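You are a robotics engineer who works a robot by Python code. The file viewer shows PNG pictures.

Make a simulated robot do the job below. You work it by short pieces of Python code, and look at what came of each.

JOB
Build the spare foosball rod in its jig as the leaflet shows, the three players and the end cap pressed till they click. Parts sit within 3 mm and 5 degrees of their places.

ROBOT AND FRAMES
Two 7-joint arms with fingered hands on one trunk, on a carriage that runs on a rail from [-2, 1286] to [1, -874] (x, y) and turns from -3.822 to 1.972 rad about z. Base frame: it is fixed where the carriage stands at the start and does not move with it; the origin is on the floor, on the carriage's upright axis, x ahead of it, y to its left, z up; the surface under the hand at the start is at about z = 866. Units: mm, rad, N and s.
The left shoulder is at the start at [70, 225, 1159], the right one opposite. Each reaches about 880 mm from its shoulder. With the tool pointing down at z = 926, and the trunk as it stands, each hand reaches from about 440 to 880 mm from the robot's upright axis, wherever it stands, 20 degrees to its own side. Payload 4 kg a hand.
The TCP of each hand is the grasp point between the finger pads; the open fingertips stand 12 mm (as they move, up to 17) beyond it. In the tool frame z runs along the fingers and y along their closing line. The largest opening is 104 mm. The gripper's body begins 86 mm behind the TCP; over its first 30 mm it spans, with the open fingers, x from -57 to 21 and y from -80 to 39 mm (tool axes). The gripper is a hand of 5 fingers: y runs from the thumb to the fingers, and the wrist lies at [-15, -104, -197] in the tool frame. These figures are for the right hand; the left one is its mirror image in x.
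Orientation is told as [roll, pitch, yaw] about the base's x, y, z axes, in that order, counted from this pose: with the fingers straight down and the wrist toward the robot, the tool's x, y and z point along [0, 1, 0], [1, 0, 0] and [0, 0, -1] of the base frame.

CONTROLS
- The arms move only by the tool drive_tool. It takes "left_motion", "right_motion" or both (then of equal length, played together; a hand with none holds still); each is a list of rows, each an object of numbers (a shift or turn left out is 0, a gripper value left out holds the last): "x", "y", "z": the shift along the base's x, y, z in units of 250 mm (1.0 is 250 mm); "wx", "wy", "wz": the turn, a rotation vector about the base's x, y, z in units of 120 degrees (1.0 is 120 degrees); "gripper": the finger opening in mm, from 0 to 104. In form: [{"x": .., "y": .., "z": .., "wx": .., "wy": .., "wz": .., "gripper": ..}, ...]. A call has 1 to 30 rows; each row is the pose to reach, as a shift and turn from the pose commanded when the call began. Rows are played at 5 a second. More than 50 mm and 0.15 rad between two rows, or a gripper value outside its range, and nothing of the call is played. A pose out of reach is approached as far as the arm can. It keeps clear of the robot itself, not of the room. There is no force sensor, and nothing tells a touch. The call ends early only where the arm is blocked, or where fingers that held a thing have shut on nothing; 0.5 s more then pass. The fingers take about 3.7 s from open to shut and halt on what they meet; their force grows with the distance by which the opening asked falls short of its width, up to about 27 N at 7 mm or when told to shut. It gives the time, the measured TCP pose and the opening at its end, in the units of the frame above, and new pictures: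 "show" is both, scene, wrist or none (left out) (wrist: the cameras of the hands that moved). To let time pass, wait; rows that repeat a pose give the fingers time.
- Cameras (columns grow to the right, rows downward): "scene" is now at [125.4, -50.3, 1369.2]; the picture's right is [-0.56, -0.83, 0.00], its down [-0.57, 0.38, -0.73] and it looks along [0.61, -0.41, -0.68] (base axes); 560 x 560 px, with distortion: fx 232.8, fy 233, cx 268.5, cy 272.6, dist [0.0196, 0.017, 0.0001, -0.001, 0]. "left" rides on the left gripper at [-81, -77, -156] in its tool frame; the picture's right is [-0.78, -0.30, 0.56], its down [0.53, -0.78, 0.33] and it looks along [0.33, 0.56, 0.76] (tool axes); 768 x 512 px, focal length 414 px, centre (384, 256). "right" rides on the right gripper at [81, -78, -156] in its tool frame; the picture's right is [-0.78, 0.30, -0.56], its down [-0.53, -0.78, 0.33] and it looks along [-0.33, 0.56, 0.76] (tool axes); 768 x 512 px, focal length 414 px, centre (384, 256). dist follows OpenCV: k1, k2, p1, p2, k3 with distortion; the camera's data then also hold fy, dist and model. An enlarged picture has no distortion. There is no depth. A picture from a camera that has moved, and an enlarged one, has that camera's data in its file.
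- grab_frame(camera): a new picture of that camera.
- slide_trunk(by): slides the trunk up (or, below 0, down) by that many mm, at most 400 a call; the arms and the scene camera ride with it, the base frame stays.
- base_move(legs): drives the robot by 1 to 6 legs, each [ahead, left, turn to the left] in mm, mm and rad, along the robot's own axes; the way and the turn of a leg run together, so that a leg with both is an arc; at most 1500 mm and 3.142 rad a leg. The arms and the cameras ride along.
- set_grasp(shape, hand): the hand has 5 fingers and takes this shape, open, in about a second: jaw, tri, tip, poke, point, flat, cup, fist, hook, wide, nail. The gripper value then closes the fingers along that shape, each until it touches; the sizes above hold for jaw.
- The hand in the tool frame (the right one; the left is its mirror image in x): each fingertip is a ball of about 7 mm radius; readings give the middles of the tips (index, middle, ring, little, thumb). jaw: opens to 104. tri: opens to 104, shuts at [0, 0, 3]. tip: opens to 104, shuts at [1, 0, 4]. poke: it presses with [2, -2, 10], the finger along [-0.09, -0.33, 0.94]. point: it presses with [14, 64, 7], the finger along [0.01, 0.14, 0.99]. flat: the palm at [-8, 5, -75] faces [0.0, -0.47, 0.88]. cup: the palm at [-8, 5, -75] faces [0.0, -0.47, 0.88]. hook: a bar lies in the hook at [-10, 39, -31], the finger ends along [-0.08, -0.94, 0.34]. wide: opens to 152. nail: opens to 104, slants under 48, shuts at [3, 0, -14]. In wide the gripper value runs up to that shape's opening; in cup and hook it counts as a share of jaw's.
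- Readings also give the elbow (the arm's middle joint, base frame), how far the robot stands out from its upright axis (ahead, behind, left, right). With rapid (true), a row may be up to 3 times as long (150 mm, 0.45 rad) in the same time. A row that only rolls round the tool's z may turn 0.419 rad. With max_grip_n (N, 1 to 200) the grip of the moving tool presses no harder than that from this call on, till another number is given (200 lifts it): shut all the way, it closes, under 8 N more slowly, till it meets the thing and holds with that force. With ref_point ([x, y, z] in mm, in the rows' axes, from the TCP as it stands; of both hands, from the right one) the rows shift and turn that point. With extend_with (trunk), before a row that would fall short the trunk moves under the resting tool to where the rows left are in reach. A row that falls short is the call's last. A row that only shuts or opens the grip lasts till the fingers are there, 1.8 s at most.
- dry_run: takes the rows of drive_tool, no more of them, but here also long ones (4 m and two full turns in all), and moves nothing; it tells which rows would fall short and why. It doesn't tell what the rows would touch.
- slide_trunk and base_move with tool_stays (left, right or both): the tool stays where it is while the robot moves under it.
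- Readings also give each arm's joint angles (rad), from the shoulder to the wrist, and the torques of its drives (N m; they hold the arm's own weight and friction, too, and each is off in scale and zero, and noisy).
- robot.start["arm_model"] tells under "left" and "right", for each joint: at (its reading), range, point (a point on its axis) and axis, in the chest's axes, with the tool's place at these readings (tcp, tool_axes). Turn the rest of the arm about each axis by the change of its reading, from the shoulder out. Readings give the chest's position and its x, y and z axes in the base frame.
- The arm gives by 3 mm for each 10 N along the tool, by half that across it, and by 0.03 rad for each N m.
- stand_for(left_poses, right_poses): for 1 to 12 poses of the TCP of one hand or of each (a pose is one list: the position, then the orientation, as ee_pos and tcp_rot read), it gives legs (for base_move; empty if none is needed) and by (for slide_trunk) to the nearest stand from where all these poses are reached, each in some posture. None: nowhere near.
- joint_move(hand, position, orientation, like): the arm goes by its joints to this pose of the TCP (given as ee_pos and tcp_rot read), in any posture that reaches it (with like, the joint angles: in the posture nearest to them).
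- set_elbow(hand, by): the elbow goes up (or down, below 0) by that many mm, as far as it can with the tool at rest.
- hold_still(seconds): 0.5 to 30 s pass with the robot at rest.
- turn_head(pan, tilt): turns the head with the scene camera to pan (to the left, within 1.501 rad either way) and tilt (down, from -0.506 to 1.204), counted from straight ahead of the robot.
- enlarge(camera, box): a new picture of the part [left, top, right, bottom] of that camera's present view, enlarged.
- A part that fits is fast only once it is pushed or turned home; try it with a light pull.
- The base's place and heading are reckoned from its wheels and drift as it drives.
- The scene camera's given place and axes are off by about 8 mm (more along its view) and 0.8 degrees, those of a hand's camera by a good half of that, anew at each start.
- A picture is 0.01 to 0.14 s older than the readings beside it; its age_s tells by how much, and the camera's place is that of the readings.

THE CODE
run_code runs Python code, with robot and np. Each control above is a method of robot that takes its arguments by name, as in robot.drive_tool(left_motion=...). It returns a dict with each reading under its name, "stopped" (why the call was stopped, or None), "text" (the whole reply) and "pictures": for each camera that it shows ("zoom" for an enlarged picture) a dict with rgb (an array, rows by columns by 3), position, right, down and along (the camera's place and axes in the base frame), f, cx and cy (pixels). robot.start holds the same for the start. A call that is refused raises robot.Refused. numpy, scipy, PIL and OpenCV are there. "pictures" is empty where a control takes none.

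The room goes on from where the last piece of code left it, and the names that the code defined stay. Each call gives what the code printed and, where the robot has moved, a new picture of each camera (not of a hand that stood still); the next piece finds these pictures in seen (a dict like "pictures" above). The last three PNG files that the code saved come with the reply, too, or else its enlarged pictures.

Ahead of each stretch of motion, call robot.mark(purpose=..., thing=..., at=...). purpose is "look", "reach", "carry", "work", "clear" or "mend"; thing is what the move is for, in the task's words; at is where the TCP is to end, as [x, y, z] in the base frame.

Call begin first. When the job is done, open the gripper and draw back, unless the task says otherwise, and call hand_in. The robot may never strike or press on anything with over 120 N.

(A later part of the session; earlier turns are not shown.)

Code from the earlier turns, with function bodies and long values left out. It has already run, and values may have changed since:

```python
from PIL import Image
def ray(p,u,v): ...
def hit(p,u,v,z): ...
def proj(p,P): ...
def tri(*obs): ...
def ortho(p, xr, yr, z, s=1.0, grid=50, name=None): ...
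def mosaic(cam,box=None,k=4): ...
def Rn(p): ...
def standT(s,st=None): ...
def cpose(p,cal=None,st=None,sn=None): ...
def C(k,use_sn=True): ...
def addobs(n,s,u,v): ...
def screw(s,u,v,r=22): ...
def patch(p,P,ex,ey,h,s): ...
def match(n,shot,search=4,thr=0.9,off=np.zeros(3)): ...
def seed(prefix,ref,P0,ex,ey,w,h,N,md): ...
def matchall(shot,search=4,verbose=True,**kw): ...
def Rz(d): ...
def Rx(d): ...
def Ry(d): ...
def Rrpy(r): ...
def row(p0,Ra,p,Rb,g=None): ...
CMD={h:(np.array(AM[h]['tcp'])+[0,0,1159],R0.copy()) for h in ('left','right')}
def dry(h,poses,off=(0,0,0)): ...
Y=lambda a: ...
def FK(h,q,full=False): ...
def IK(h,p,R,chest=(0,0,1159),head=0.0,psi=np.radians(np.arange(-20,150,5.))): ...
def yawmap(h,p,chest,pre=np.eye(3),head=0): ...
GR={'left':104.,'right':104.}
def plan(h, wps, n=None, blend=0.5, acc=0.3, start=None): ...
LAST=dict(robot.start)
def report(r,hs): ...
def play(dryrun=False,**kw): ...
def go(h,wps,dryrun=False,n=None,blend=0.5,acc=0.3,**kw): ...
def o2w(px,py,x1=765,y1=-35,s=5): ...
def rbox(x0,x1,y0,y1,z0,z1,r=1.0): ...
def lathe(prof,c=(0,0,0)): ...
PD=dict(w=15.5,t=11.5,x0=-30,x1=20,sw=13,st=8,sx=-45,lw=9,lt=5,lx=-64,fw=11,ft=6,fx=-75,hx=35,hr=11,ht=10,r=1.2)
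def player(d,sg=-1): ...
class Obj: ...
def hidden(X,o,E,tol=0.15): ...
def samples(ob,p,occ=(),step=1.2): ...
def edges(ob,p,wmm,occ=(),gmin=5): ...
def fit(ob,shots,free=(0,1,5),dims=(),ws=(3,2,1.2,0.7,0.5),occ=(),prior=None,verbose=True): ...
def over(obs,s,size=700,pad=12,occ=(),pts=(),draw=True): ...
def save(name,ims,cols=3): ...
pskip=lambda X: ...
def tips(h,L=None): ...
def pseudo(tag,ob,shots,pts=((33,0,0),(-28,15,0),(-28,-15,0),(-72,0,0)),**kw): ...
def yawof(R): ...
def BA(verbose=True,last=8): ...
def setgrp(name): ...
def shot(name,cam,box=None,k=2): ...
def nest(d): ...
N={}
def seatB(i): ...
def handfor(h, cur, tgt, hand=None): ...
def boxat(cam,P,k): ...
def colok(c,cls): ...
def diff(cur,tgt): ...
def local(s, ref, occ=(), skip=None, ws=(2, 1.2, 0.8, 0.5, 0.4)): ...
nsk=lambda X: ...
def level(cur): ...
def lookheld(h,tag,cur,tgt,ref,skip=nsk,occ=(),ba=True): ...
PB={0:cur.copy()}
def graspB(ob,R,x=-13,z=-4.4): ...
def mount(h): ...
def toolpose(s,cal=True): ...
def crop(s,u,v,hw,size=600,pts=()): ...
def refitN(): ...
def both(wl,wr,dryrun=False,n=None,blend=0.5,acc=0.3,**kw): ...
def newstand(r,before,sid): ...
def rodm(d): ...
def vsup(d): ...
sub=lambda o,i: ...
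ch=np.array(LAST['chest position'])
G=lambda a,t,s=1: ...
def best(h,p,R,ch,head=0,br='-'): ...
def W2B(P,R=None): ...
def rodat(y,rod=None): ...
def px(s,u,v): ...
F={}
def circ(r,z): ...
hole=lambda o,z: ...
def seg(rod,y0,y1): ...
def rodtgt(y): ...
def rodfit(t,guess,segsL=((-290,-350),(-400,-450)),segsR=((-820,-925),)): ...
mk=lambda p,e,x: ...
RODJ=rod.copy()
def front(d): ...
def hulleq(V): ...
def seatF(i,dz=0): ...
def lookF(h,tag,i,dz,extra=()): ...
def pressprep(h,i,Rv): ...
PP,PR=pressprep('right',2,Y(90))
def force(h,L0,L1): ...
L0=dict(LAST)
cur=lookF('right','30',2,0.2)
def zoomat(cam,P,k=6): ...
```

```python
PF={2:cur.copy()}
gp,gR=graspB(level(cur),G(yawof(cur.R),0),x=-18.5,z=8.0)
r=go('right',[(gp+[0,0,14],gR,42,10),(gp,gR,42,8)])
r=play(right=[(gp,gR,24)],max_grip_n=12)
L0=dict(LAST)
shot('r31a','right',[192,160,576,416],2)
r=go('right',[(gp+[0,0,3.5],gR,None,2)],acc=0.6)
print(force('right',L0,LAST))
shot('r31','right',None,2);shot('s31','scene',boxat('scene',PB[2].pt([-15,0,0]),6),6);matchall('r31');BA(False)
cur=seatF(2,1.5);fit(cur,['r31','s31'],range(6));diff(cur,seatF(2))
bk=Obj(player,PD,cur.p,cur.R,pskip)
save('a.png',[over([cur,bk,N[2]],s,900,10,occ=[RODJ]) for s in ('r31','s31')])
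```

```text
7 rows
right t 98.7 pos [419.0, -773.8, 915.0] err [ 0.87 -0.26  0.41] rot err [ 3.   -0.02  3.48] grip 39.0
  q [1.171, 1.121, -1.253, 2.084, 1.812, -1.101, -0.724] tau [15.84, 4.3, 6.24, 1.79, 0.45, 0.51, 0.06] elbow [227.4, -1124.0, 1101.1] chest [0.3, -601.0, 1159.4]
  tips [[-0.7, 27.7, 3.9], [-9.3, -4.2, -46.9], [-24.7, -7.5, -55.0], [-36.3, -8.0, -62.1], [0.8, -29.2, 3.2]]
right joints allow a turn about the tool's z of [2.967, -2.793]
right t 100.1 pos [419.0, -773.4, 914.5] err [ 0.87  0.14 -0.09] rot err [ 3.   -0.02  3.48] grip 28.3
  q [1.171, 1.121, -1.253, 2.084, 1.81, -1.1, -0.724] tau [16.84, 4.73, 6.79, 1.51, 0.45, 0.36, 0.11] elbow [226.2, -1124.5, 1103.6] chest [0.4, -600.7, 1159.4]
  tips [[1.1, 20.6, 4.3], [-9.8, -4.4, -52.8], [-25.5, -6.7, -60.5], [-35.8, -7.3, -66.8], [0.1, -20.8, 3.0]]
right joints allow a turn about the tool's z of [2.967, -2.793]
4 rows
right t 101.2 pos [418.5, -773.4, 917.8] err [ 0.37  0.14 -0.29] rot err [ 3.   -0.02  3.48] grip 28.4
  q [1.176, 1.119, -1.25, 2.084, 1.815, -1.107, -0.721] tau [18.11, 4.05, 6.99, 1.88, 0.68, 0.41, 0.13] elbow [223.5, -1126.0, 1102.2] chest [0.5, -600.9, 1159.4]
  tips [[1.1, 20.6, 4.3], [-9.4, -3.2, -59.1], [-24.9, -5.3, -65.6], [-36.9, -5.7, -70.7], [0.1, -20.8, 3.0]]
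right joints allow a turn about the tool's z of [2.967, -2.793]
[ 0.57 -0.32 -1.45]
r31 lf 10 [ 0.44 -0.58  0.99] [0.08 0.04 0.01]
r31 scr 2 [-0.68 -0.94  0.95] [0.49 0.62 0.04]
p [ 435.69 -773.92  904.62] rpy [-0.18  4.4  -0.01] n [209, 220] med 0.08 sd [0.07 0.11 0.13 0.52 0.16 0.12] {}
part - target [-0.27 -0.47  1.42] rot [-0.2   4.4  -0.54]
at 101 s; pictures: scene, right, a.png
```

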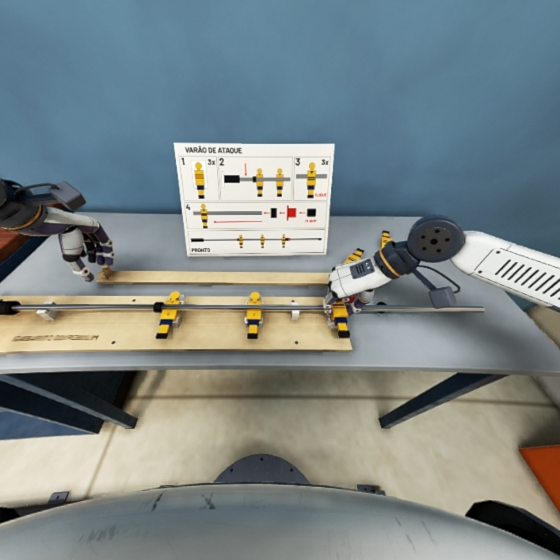

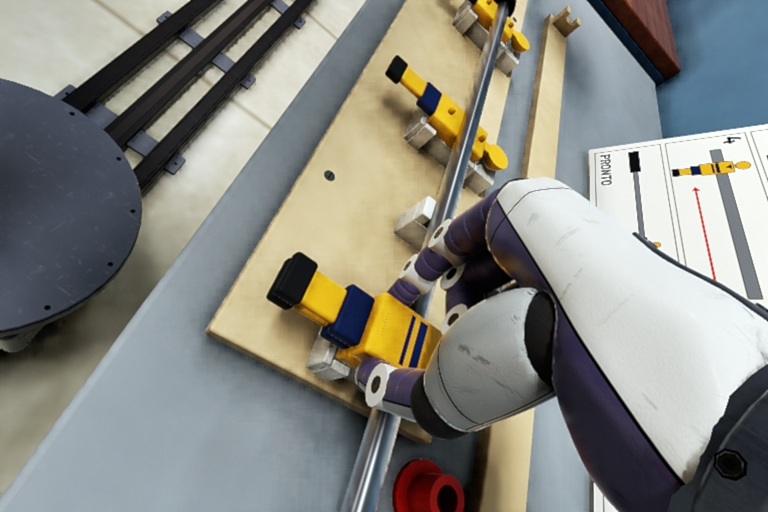

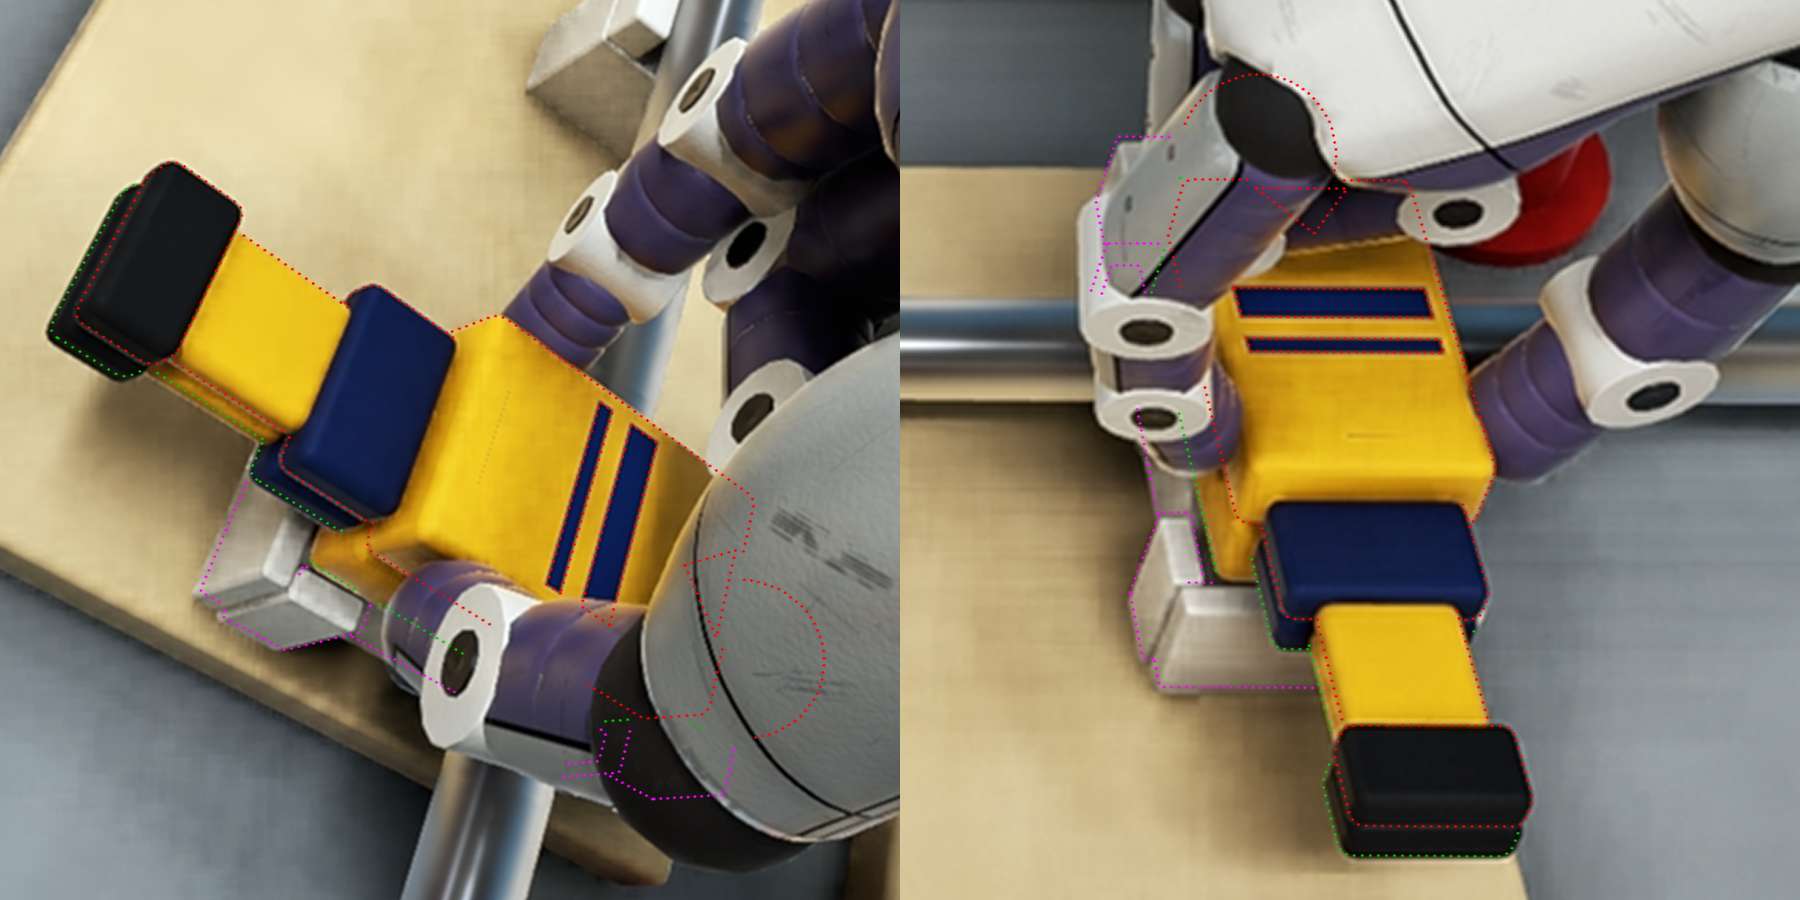

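```python
r=go('right',[(gp+[0,0,-0.5],gR,None,2)],acc=0.6)
def play(dryrun=False,**kw):
    hs=[h for h in ('left','right') if h in kw];args={k:v for k,v in kw.items() if k not in hs}
    for h in hs:
        ch=any(abs(g-GR[h])>1e-6 for _,_,g in kw[h])
        rows=[row(*CMD[h],p,R,g if ch else None) for p,R,g in kw[h]];prev=np.zeros(3)
        for q in rows:
            w=np.array([q['wx'],q['wy'],q['wz']]);n=np.linalg.norm(w)
            if n>0.5 and np.linalg.norm(w-w/n*3-prev)<np.linalg.norm(w-prev): w=w-w/n*3
            q['wx'],q['wy'],q['wz']=map(float,w);prev=w
        args[h+'_motion']=rows
    if dryrun: return robot.dry_run(**args)['text']
    r=robot.drive_tool(**args)
    for h in hs: CMD[h]=kw[h][-1][:2];GR[h]=kw[h][-1][2]
    report(r,hs);return r
ob=F['F2'];fit(ob,['s21b','r21','r22','s23'],(0,1,2,5));a=yawof(ob.R)
p0,Ra=CMD['right']
for tl in (10,15,20):
    gp,gR=graspB(ob,G(a,tl),x=-19,z=8.2)
    seq=[(p0+[0,0,25],Ra),(p0+[25,-20,62],G(-22,3)),((590,-880,975),G(-110,tl/2)),(gp+[-8,4,62],G(a+10,tl)),(gp+[0,0,28],gR),(gp,gR),(gp+[-8,4,70],G(a+10,tl)),((570,-800,975),G(-100,tl)),((420,-583,960),G(0,tl)),((417,-583,915),G(0,tl)),((433,-583,935),G(0,0)),((433,-583,914),G(0,0))]
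    print(tl,dry('right',seq)['text'].split('\n')[0],best('right',gp,gR,ch))
```

```text
4 rows
right t 102.2 pos [419.8, -773.2, 913.5] err [ 1.67  0.34 -0.59] rot err [ 3.   -0.02  3.48] grip 28.5
  q [1.169, 1.119, -1.251, 2.082, 1.81, -1.101, -0.724] tau [16.73, 3.74, 6.69, 1.6, 0.44, 0.63, 0.07] elbow [226.1, -1124.2, 1100.9] chest [0.3, -601.0, 1159.4]
  tips [[1.1, 20.6, 4.3], [-9.4, -3.2, -59.1], [-24.9, -5.3, -65.6], [-36.9, -5.7, -70.7], [1.2, -21.0, 2.5]]
right joints allow a turn about the tool's z of [2.967, -2.793]
p [ 703.77 -993.62  859.87] rpy [  0.     0.   162.12] n [258, 262, 239, 251] med 0.07 sd [0.19 0.11 0.14 0.04] {}
Traceback (most recent call last):
  File "code63", line 22, in <module>
    print(tl,dry('right',seq)['text'].split('\n')[0],best('right',gp,gR,ch))
                                                     ~~~~^^^^^^^^^^^^^^^^^^
  File "code46", line 4, in best
    o=IK(h,p,R,np.array(ch,float),head)
  File "code12", line 11, in IK
    E0=np.array([20,0,-340.]);R4=rod([0,-1,0],q4);W0=E0+R4@[-20,0,-320]
                                 ~~~^^^^^^^^^^^^^
TypeError: 'Obj' object is not callable
at 102 s; pictures: scene, right
```

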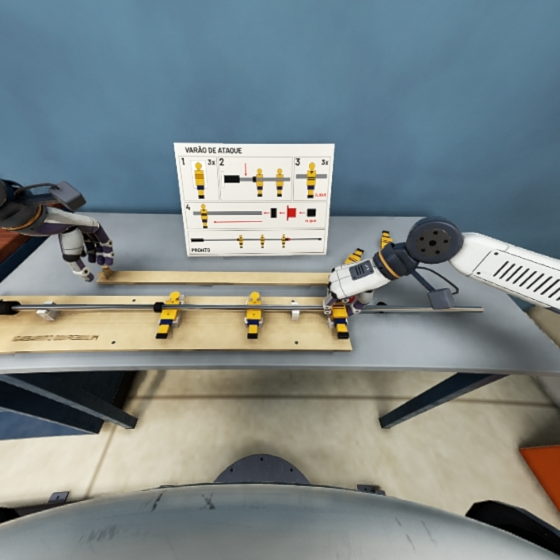

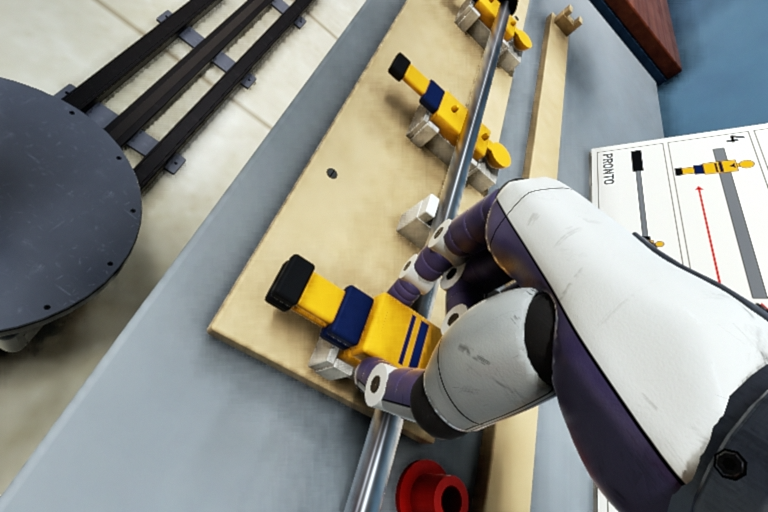

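```python
def rod(a,th):
    a=np.asarray(a,float);a=a/np.linalg.norm(a);th=np.asarray(th,float)
    K=np.array([[0,-a[2],a[1]],[a[2],0,-a[0]],[-a[1],a[0],0]])
    return np.eye(3)+np.sin(th)[...,None,None]*K+(1-np.cos(th))[...,None,None]*(K@K)
cur=lookF('right','32',2,0.2)
for tl in (10,15,20):
    gp,gR=graspB(ob,G(a,tl),x=-19,z=8.2)
    seq=[(p0+[0,0,25],Ra),(p0+[25,-20,62],G(-22,3)),((590,-880,975),G(-110,tl/2)),(gp+[-8,4,62],G(a+10,tl)),(gp+[0,0,28],gR),(gp,gR),(gp+[-8,4,70],G(a+10,tl)),((570,-800,975),G(-100,tl)),((420,-583,960),G(0,tl)),((417,-583,915),G(0,tl)),((433,-583,935),G(0,0)),((433,-583,914),G(0,0))]
    print(tl,dry('right',seq)['text'].split('\n')[0],best('right',gp,gR,ch))
```

```text
r32 lf 10 [1.15 0.11 0.99] [0.09 0.09 0.01]
r32 scr 1 [ 0.56 -0.58  0.98] [0. 0. 0.]
part - target [ 0.08 -0.44 -0.53] rot [ 0.08  0.64 -0.73]
local r32 [ 0.    0.01 -1.4 ] 97
local s32 [ 0.06 -0.12 -0.64] 124
p [ 435.98 -773.54  903.72] rpy [ 1.23  0.47 -0.07] n [206, 224] med 0.18 sd [0.08 0.13 0.15 0.76 0.19 0.14] {}
part - target [ 0.02 -0.09  0.52] rot [ 1.23  0.47 -0.62]
at pegs [ 0.02 -0.24  0.41] [0.02 0.11 0.67]
10 right hand would fall short: row 4, 5, 6, 7, 8 (row 4: the arm is stretched; short by 93.0 mm and 2.601 rad; another posture of the arm reaches the last pose; with extend_with the robot looks for a place from which the rows are in reach)  0.50/115
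15 right hand would fall short: row 4, 5, 6, 7, 8 (row 4: joint 4 at its end (1 is at the shoulder); short by 93.0 mm and 2.583 rad; another posture of the arm reaches the last pose; with extend_with the robot looks for a place from which the rows are in reach)  0.51/115
20 right hand would fall short: row 4, 5, 6, 7, 8 (row 4: joint 4 at its end (1 is at the shoulder); short by 92.0 mm and 2.583 rad; another posture of the arm reaches the last pose; with extend_with the robot looks for a place from which the rows are in reach)  0.50/110
at 102 s; pictures: scene, a.png
```

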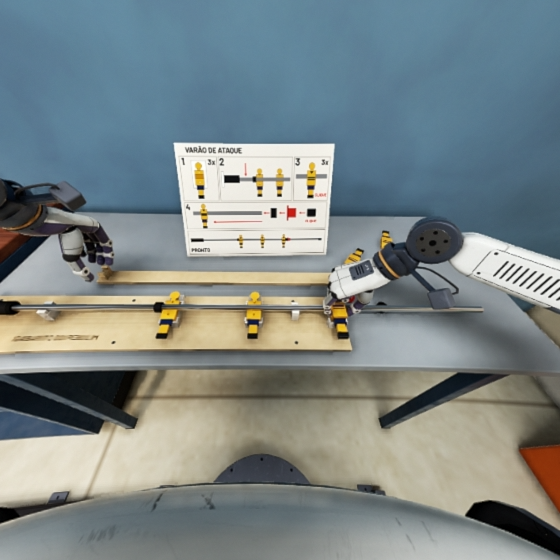

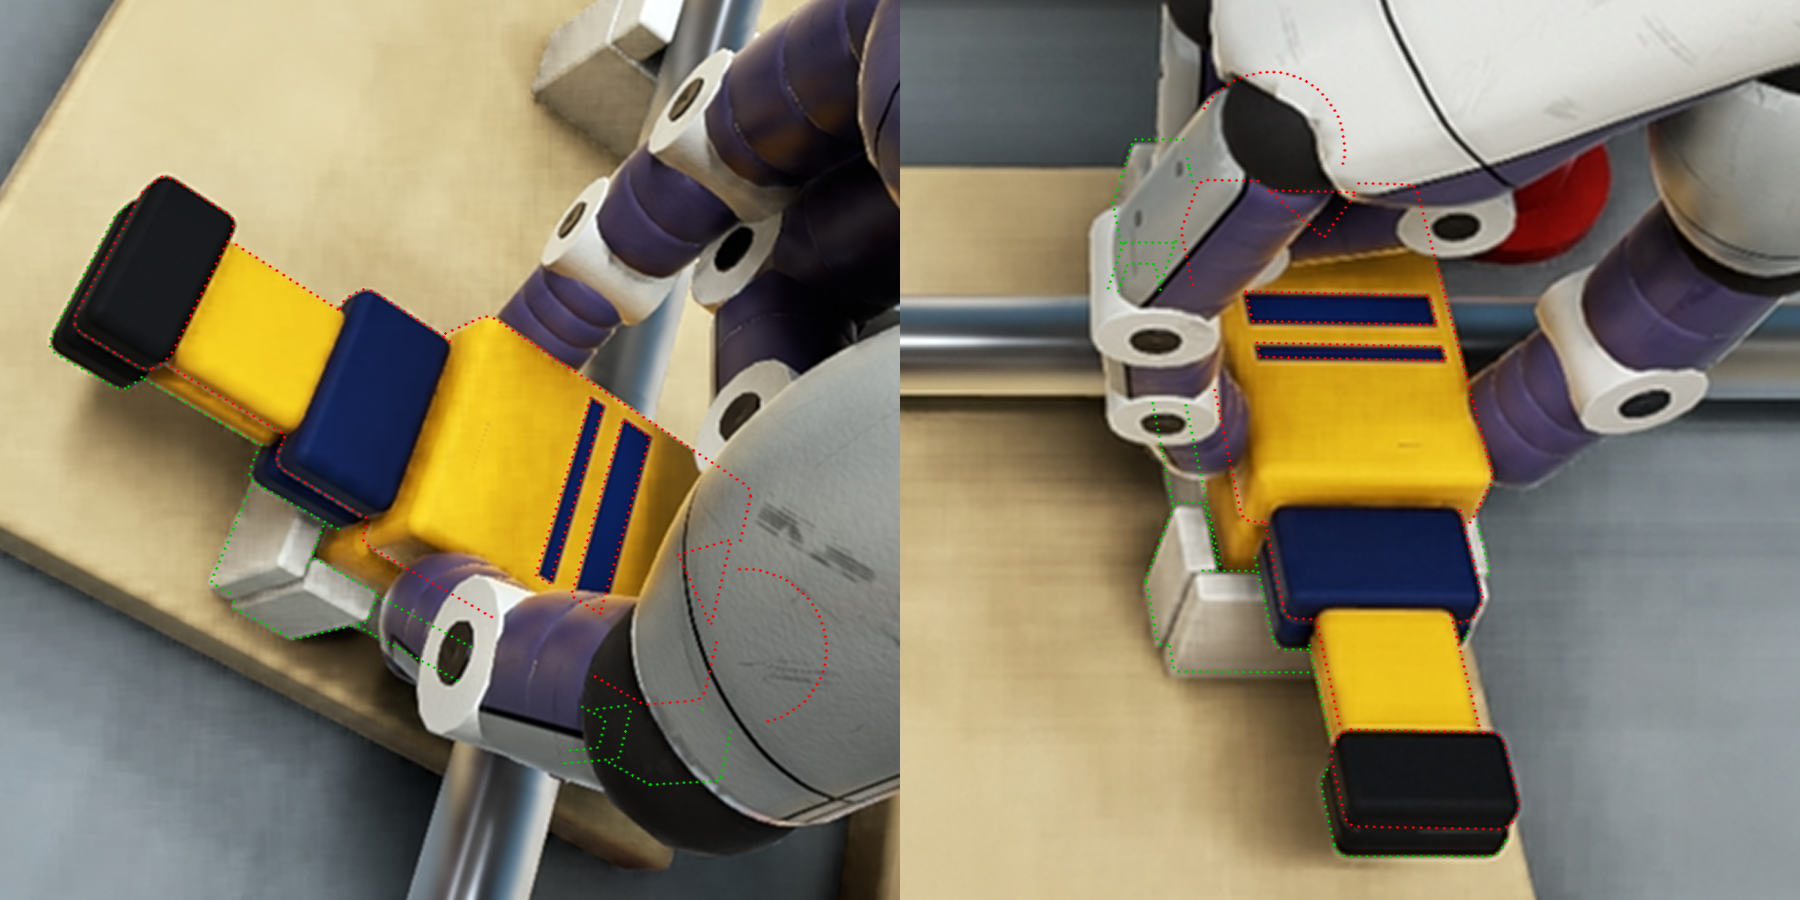

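```python
def dry(h,poses,off=(0,0,0)): return play(True,**{h:[(np.asarray(p,float)-off,R,GR[h]) for p,R in poses]}).split('\n')[0]
for tl in (10,15,20):
    gp,gR=graspB(ob,G(a,tl),x=-19,z=8.2)
    seq=[(p0+[0,0,25],Ra),(p0+[25,-20,62],G(-22,3)),((590,-880,975),G(-110,tl/2)),(gp+[-8,4,62],G(a+10,tl)),(gp+[0,0,28],gR),(gp,gR),(gp+[-8,4,70],G(a+10,tl)),((570,-800,975),G(-100,tl)),((420,-583,960),G(0,tl)),((417,-583,915),G(0,tl)),((433,-583,935),G(0,0)),((433,-583,914),G(0,0))]
    print(tl,dry('right',seq))
o1=F['F1'];a1=yawof(o1.R)
for dz in (0,60,120):
  for tl in (0,8,15):
    gp,gR=graspB(o1,G(a1,tl),x=-21,z=8.2)
    seq=[(p0+[0,0,25],Ra),(p0+[25,-20,62],G(-22,3)),((560,-880,975),G(-110,tl/2)),(gp+[-8,4,62],G(a1+40,tl)),(gp+[-8,4,62],G(a1+10,tl)),(gp+[0,0,28],gR),(gp,gR),(gp+[-8,4,70],G(a1+10,tl)),((540,-800,975),G(-100,tl)),((420,-393,960),G(0,tl)),((417,-393,915),G(0,tl))]
    print('F1',dz,tl,dry('right',seq,(0,0,dz))[:140])
```

```text
10 every row is in reach
15 every row is in reach
20 every row is in reach
F1 0 0 every row is in reach
F1 0 8 every row is in reach
F1 0 15 every row is in reach
F1 60 0 every row is in reach
F1 60 8 every row is in reach
F1 60 15 every row is in reach
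F1 120 0 every row is in reach
F1 120 8 every row is in reach
F1 120 15 every row is in reach
at 102 s; pictures: scene
```

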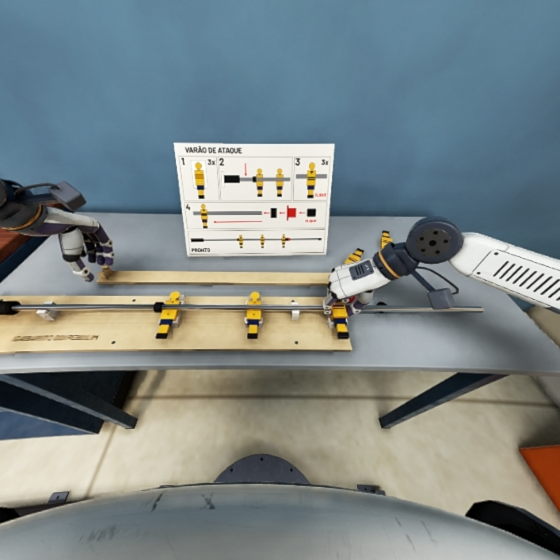

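```python
tl=14
gp,gR=graspB(ob,G(a,tl),x=-19,z=8.2);gp[2]+=860.6-ob.p[2];print(gp)
w=[(p0+[0,0,24],None,44,16),(p0+[20,-14,58],G(-16,1),44),((590,-880,968),G(-110,tl/2),46),(gp+[-6,4,62],G(a+12,tl),46),(gp+[0,0,30],gR,46,22)]
t=go('right',w,dryrun=True,acc=0.45);print(t)
if 'fall short' not in t:
    robot.mark(purpose='clear',thing='first player front half',at=(p0+[0,0,30]).tolist())
    r=play(right=[(p0,Ra,44)])
    robot.mark(purpose='reach',thing='second player front half',at=gp.tolist())
    r=go('right',w,acc=0.45)
    shot('r33','right',None,2);shot('s33','scene',[130,205,500,345],6)
    q=ob.copy();q.p[2]=860.6;fit(q,['r33'],(0,1,5))
    save('a.png',[over([q],'r33',600,25),over([q],'s33',600,60),over([seatF(2),N[2]],'s33',600,occ=[RODJ])])
```

```text
[ 720.98 -999.17  872.03]
29 rows
every row is in reach
right fingertips at the last pose, as now bent (base frame): [[716.0, -1018.0, 898.0], [700.0, -989.0, 957.0], [685.0, -982.0, 959.0], [673.0, -977.0, 962.0], [729.0, -980.0, 900.0]]
right t 103.5 pos [419.8, -773.2, 913.8] err [ 1.67  0.34 -0.29] rot err [ 2.99 -2.02  3.48] grip 44.8
  q [1.171, 1.119, -1.251, 2.082, 1.81, -1.101, -0.724] tau [16.45, 4.27, 6.41, 1.63, 0.53, 0.44, 0.07] elbow [226.1, -1124.2, 1100.9] chest [0.3, -600.9, 1159.4]
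  tips [[0.4, 29.2, 4.4], [-9.2, -3.1, -48.4], [-24.3, -7.1, -57.3], [-36.7, -8.5, -63.4], [-0.3, -29.9, 3.1]]
right joints allow a turn about the tool's z of [2.967, -2.793]
29 rows
right t 109.8 pos [721.5, -998.7, 903.1] err [0.52 0.47 1.07] rot err [-4.03  3.78 -4.93] grip 45.6
  q [1.351, 0.428, -1.253, 0.738, 0.604, -1.752, 2.187] tau [31.07, 1.34, 3.44, 2.03, -0.4, -0.18, 0.09] elbow [381.0, -951.0, 1096.0] chest [0.1, -601.1, 1158.9]
  tips [[-0.2, 29.7, 3.5], [-9.2, -3.1, -48.4], [-24.8, -6.7, -55.1], [-36.1, -7.7, -61.8], [-0.3, -29.9, 3.1]]
right joints allow a turn about the tool's z of [0.175, -2.094]
p [ 704.69 -993.12  860.6 ] rpy [  0.     0.   162.18] n [221] med 0.10 sd [0.06 0.08 0.12] {}
at 110 s; pictures: scene, right, a.png
```

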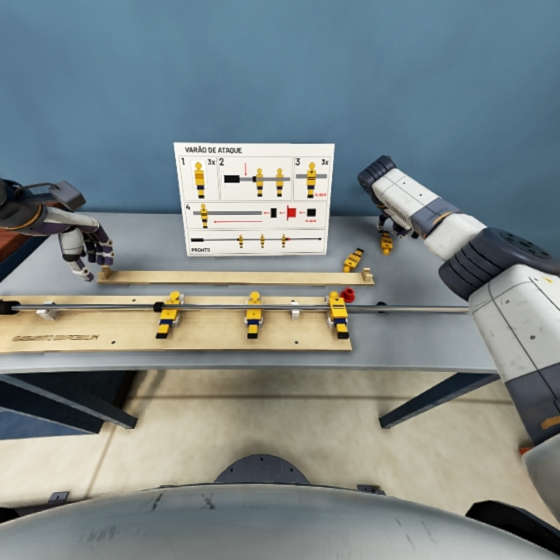

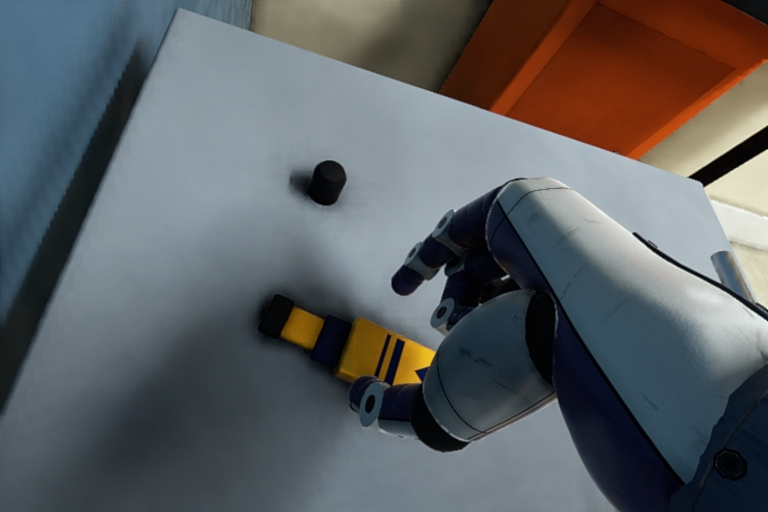

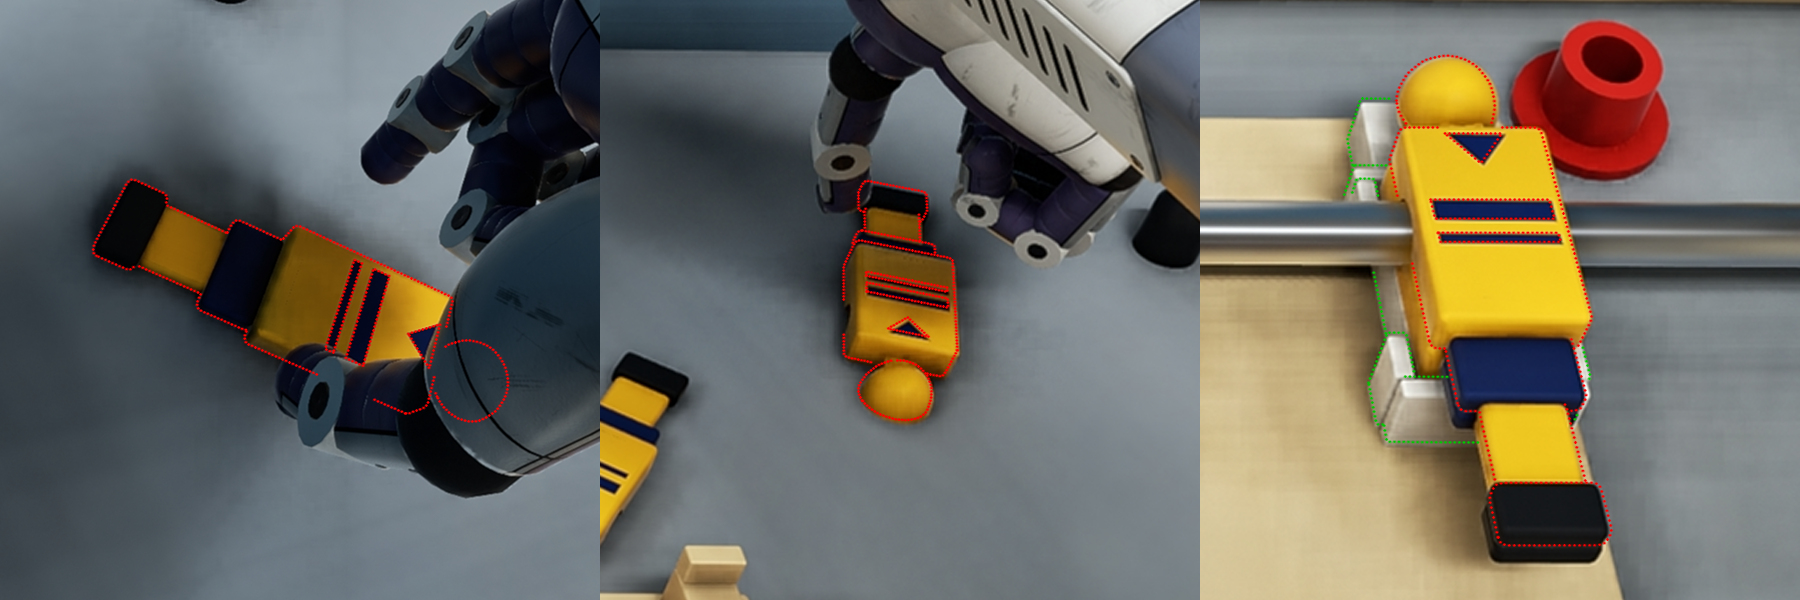

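```python
matchall('s33',3,thr=0.92);pseudo('F2',F['F2'],['r33','s33'],verbose=False);BA(False)
CD=dict(R=10,h=23,c=3,r=7.2)
capm=lambda d:[(lathe([(d['R'],0),(d['R'],d['h']-d['c']),(d['R']-d['c']*0.35,d['h']-d['c']*0.35),(d['R']-d['c'],d['h'])]),'k')]
CAP=Obj(capm,CD,[754,-1111,860.6],np.eye(3));fit(CAP,['s21b','r21','r22','r33','s1b'],(0,1,2),['R','h','c'],ws=(4,3,2,1.2,.7,.5))
fit(ob,['s21b','r21','r33','s33'],(0,1,2,5));gp,gR=graspB(ob,G(yawof(ob.R),tl),x=-19,z=8.0);print(gp)
r=go('right',[(gp+[0,0,10],gR,46,12),(gp,gR,46,8)])
shot('r34','right',[192,160,576,416],2)
q=ob.copy();fit(q,['r34'],(0,1,5));tp=tips('right')[[0,4]];print([(x-q.p)@q.R for x in tp])
if np.linalg.norm(q.p-ob.p)<3:
    r=play(right=[(*CMD['right'],24)],max_grip_n=18)
    shot('r35','right',[192,160,576,416],2);shot('s35','scene',boxat('scene',ob.p,6),6)
    Fg=ob.copy();fit(Fg,['r35','s35'],range(6),prior=[3,3,1,.01,.01,.05])
    tp=[(x,7) for x in tips('right')[[0,4]]];print([(x-Fg.p)@Fg.R for x,_ in tp])
    save('a.png',[over([Fg],s,600,25,pts=tp) for s in ('r35','s35')]+[over([CAP],'r33',600)])
```

```text
s33 lf 19 [ 0.04 -0.04  1.  ] [0.05 0.04 0.01]
s33 scr 1 [ 0.64 -0.27  0.93] [0. 0. 0.]
p [  750.61 -1104.49   859.78] rpy [0. 0. 0.] n [78, 78, 79, 68, 56] med 0.05 sd [0.07 0.07 0.09] {'R': 10.24, 'h': 24.47, 'c': 5.66}
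p [ 703.82 -993.68  859.9 ] rpy [  0.     0.   162.11] n [258, 262, 223, 247] med 0.07 sd [0.04 0.04 0.04 0.05] {}
[ 721.09 -999.12  871.12]
7 rows
right t 111.4 pos [722.4, -999.9, 872.6] err [ 1.31 -0.78  1.48] rot err [-4.65  1.88 -4.91] grip 45.6
  q [1.309, 0.405, -1.25, 0.691, 0.588, -1.698, 2.199] tau [28.02, 2.18, 3.2, 2.31, -0.39, -0.15, 0.1] elbow [383.6, -941.7, 1082.3] chest [0.2, -600.9, 1159.0]
  tips [[-0.2, 29.7, 3.5], [-9.2, -3.1, -48.4], [-24.8, -6.7, -55.1], [-36.1, -7.7, -61.8], [-0.3, -29.9, 3.1]]
right joints allow a turn about the tool's z of [0.175, -2.094]
p [ 703.21 -993.63  859.9 ] rpy [  0.     0.   162.12] n [176] med 0.15 sd [0.08 0.16 0.18] {}
[array([-20.69,  29.8 ,   9.41]), array([-20.8 , -29.81,   9.47])]
right t 112.6 pos [722.0, -1000.2, 872.5] err [ 0.91 -1.08  1.38] rot err [-4.65  1.88 -4.91] grip 28.8
  q [1.307, 0.407, -1.25, 0.693, 0.588, -1.698, 2.199] tau [28.83, 1.7, 2.94, 2.22, -0.24, -0.15, 0.03] elbow [379.5, -941.5, 1082.8] chest [0.0, -600.9, 1158.9]
  tips [[0.2, 19.9, 2.8], [-8.6, -3.9, -55.4], [-24.7, -6.8, -62.5], [-35.7, -8.2, -67.2], [1.2, -21.1, 3.1]]
right joints allow a turn about the tool's z of [0.175, -2.094]
p [ 703.02 -994.05  860.22] rpy [ -0.13   0.01 160.64] n [168, 198] med 0.10 sd [0.06 0.07 0.07 0.35 0.15 0.09] {}
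[array([-21.23,  19.38,   9.75]), array([-21.43, -21.63,   9.4 ])]
at 113 s; pictures: scene, right, a.png
```

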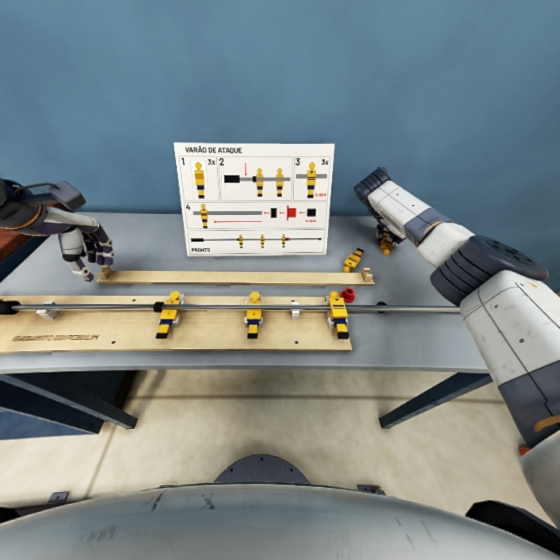

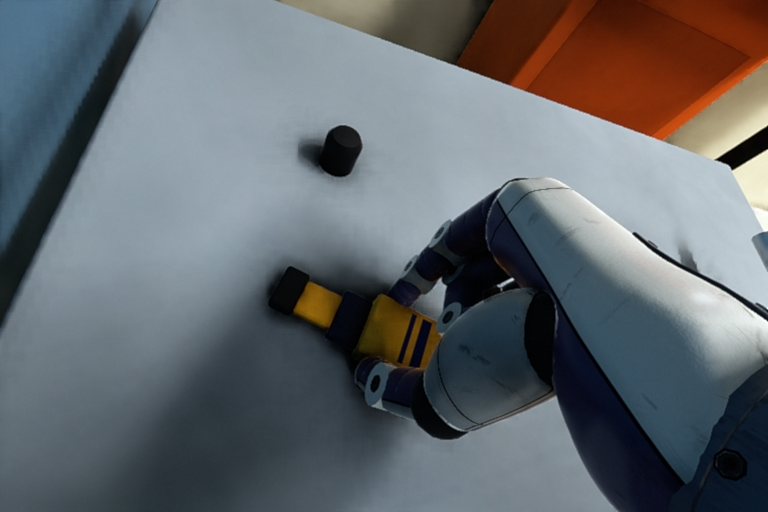

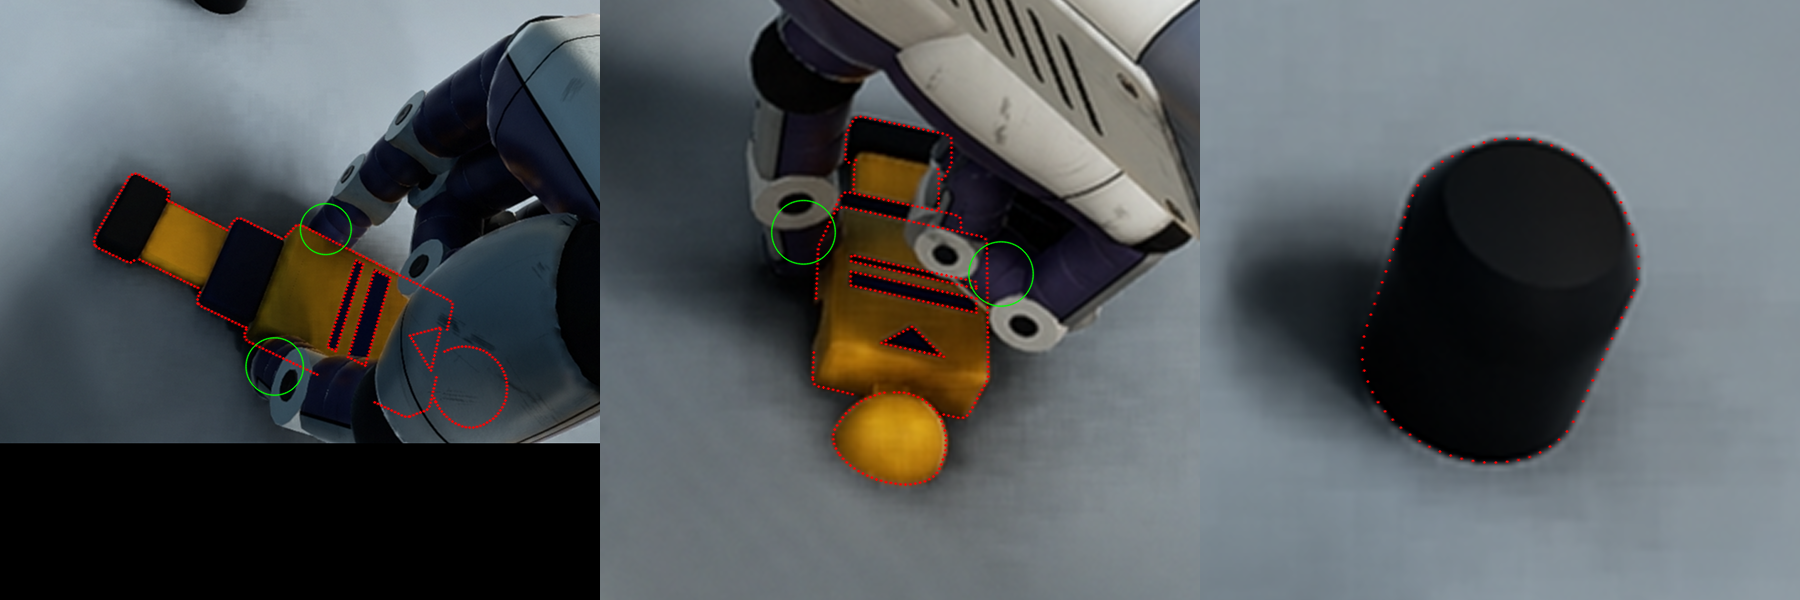

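```python
for i in (0,1):
    fit(PB[i],['s33'],(0,1,5),occ=[N[i],RODJ]);diff(PB[i],seatB(i))
tp_,tR=handfor('right',level(Fg),seatF(1));print(tp_)
p0,Ra=CMD['right']
robot.mark(purpose='carry',thing='second player front half',at=tp_.tolist())
w=[(p0+[0,0,20],None,None,16),(p0+[-14,4,62],Rz(14)@Ra),((545,-820,975),Rz(105)@Ra),(tp_+[6,-14,62],Rz(-12)@tR),(tp_+[0,0,32],tR,None,22)]
t=go('right',w,dryrun=True,acc=0.45);print(t)
if 'fall short' not in t:
    r=go('right',w,acc=0.45)
    shot('r36','right',[192,160,576,416],2);shot('s36','scene',boxat('scene',PB[1].pt([-15,0,20]),6),6)
    cur=seatF(1,32);fit(cur,['r36','s36'],range(6));diff(cur,seatF(1))
    if np.linalg.norm(cur.p-seatF(1,32).p)<4:
        tp_,tR=handfor('right',level(cur),seatF(1))
        r=go('right',[(tp_+[0,0,10],tR,None,10)]);cur=lookF('right','37',1,10)
```

```text
p [ 434.8  -393.24  903.2 ] rpy [0.   0.   0.17] n [194] med 0.09 sd [0.09 0.07 0.08] {}
part - target [-0.6  -0.11  0.16] rot [0.   0.   0.13]
p [ 435.21 -583.49  903.2 ] rpy [ 0.    0.   -0.44] n [200] med 0.10 sd [0.1  0.06 0.08] {}
part - target [-0.35 -0.37  0.16] rot [ 0.    0.   -0.48]
[ 416.99 -584.33  914.1 ]
29 rows
every row is in reach
right fingertips at the last pose, as now bent (base frame): [[416.0, -564.0, 944.0], [438.0, -588.0, 998.0], [457.0, -591.0, 1001.0], [469.0, -592.0, 1003.0], [416.0, -605.0, 944.0]]
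29 rows
right t 118.9 pos [417.3, -585.6, 946.0] err [ 0.31 -1.27 -0.1 ] rot err [ 2.97  1.7  -3.69] grip 28.1
  q [1.274, 0.527, -1.281, 1.834, 1.777, -1.215, -0.29] tau [23.08, 0.88, 7.14, 2.15, 0.42, 0.56, 0.11] elbow [362.3, -981.7, 1075.9] chest [0.2, -601.0, 1159.2]
  tips [[0.9, 20.2, 4.6], [-8.3, -1.5, -59.7], [-25.2, -4.1, -64.7], [-37.3, -5.6, -70.0], [1.8, -21.6, 2.9]]
right joints allow a turn about the tool's z of [3.665, -2.618]
p [ 432.66 -584.31  932.6 ] rpy [-1.03  1.42  0.38] n [201, 292] med 0.14 sd [0.09 0.09 0.16 0.52 0.21 0.1 ] {}
part - target [-2.55 -0.82 29.4 ] rot [-1.03  1.42  0.83]
6 rows
right t 120.6 pos [420.1, -584.3, 925.9] err [ 0.56 -1.01 -0.8 ] rot err [ 2.    0.66 -0.44] grip 29.3
  q [1.241, 0.527, -1.297, 1.819, 1.745, -1.192, -0.307] tau [23.33, 0.13, 6.84, 2.34, 0.51, 0.47, 0.08] elbow [362.8, -979.7, 1065.5] chest [0.2, -601.0, 1159.2]
  tips [[0.5, 19.8, 3.3], [-8.3, -1.5, -59.7], [-25.2, -4.1, -64.7], [-37.3, -5.6, -70.0], [1.5, -20.9, 1.5]]
right joints allow a turn about the tool's z of [3.665, -2.618]
r37 lf 1 [-1.1   0.07  0.98] [0. 0. 0.]
r37 txt 3 [-0.23  0.57  0.97] [0.04 0.03 0.  ]
r37 scr 2 [0.27 0.29 0.97] [0.33 0.02 0.  ]
part - target [ 1.69 -0.2  11.17] rot [-0.43  0.7   0.43]
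local r37 [ 0.22 -0.41  0.1 ] 51
local s37 [-0.13 -0.01 -0.1 ] 165
p [ 436.5  -583.75  915.17] rpy [-0.47  0.67 -0.  ] n [217, 285] med 0.11 sd [0.08 0.09 0.15 0.49 0.22 0.09] {}
part - target [ 1.28 -0.25 11.97] rot [-0.47  0.67  0.44]
at pegs [ 1.28 -0.15 11.8 ] [ 1.29 -0.4  12.19]
at 121 s; pictures: scene, right, a.png
```

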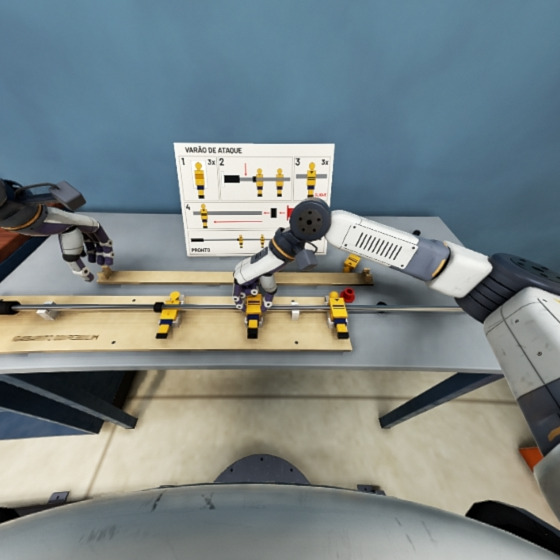

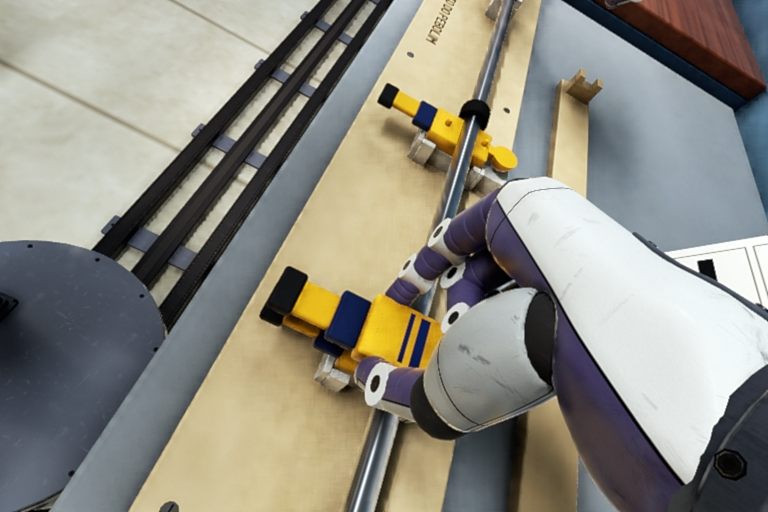

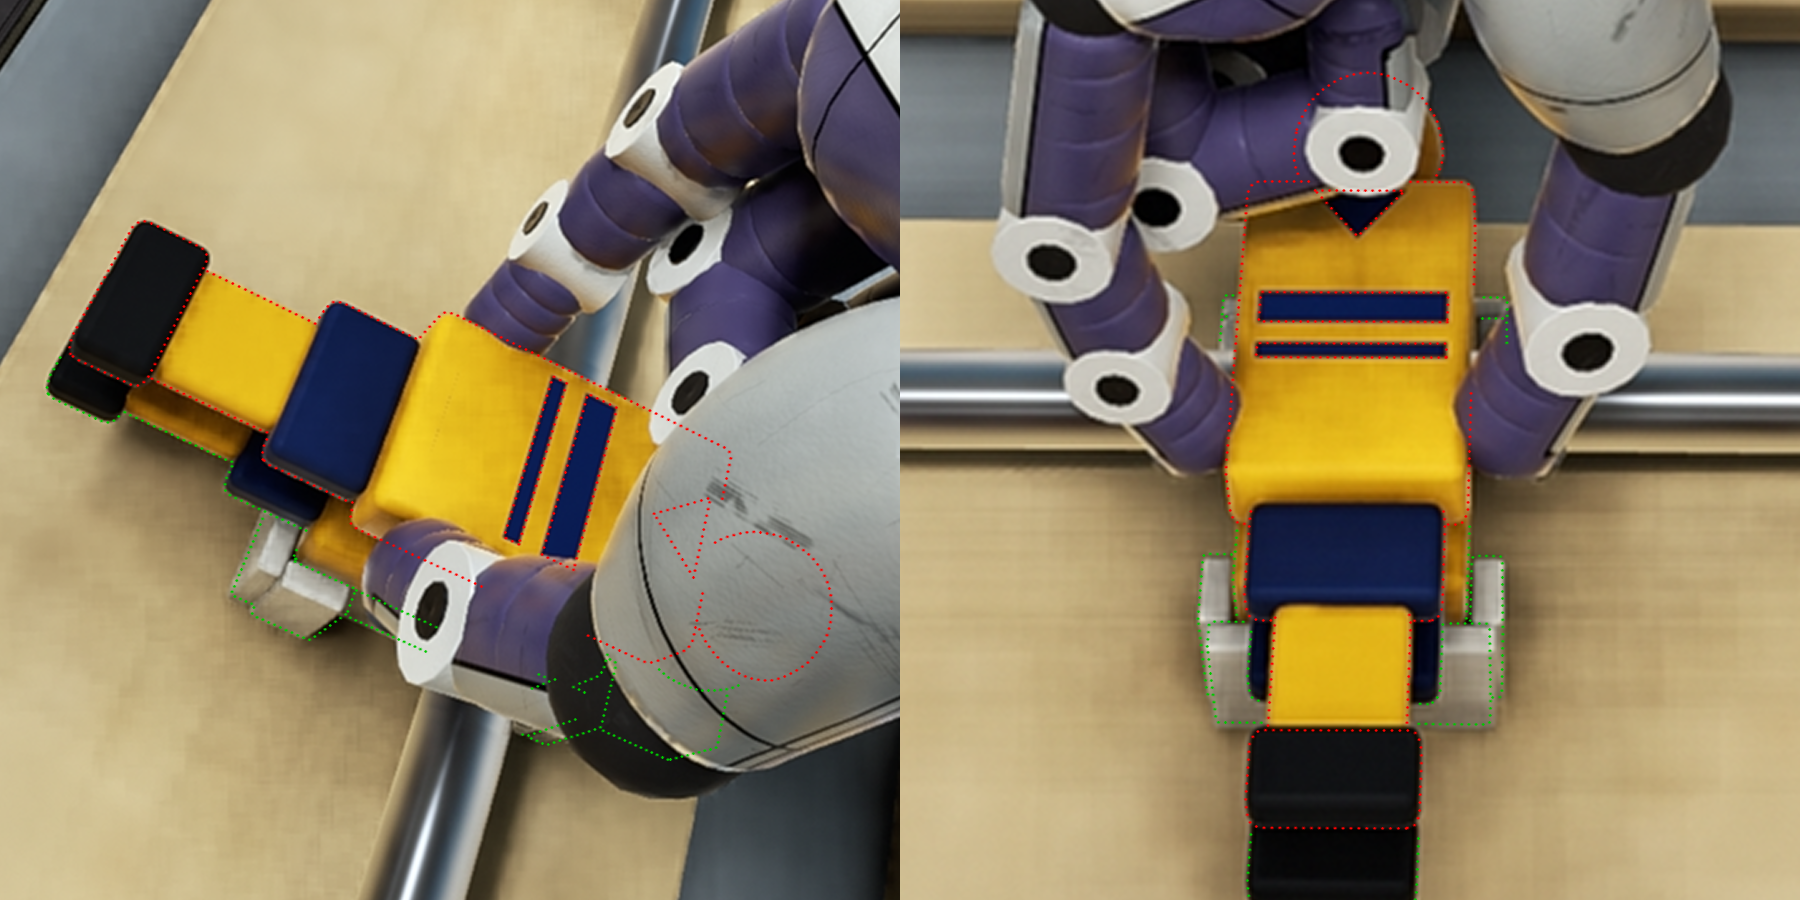

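```python
tp_,tR=handfor('right',level(cur),seatF(1))
r=go('right',[(tp_+[0,0,7.5],tR,None,3),(tp_+[0,0,1.3],tR,None,2.5)],blend=0.2,acc=0.6)
cur=lookF('right','38',1,1.6)
```

```text
6 rows
right t 122.0 pos [418.6, -583.0, 916.9] err [ 0.34 -0.1   0.86] rot err [ 3.    0.64 -0.88] grip 28.0
  q [1.223, 0.531, -1.306, 1.826, 1.724, -1.176, -0.304] tau [22.06, 0.84, 6.56, 2.54, 0.47, 0.65, 0.14] elbow [358.1, -983.3, 1062.4] chest [0.1, -601.1, 1159.2]
  tips [[0.8, 21.1, 3.8], [-8.3, -1.5, -59.7], [-25.2, -4.1, -64.7], [-37.3, -5.6, -70.0], [0.4, -21.1, 2.2]]
right joints allow a turn about the tool's z of [3.491, -2.618]
r38 lf 1 [-0.04  0.58  1.  ] [0. 0. 0.]
r38 txt 3 [-0.41  0.96  0.97] [0.03 0.01 0.  ]
r38 scr 2 [0.44 0.74 0.96] [0.01 0.08 0.  ]
part - target [0.43 0.08 2.53] rot [-1.15 -1.94  0.99]
local r38 [-0.53 -0.3  -0.29] 38
local s38 [ 0.13 -0.07 -0.53] 143
p [ 436.07 -582.95  905.16] rpy [-0.15 -0.98  0.84] n [189, 268] med 0.11 sd [0.07 0.12 0.18 0.61 0.23 0.13] {}
part - target [0.85 0.55 1.96] rot [-0.15 -0.98  1.28]
at pegs [0.85 0.86 2.2 ] [0.86 0.13 1.64]
at 122 s; pictures: scene, right, a.png
```

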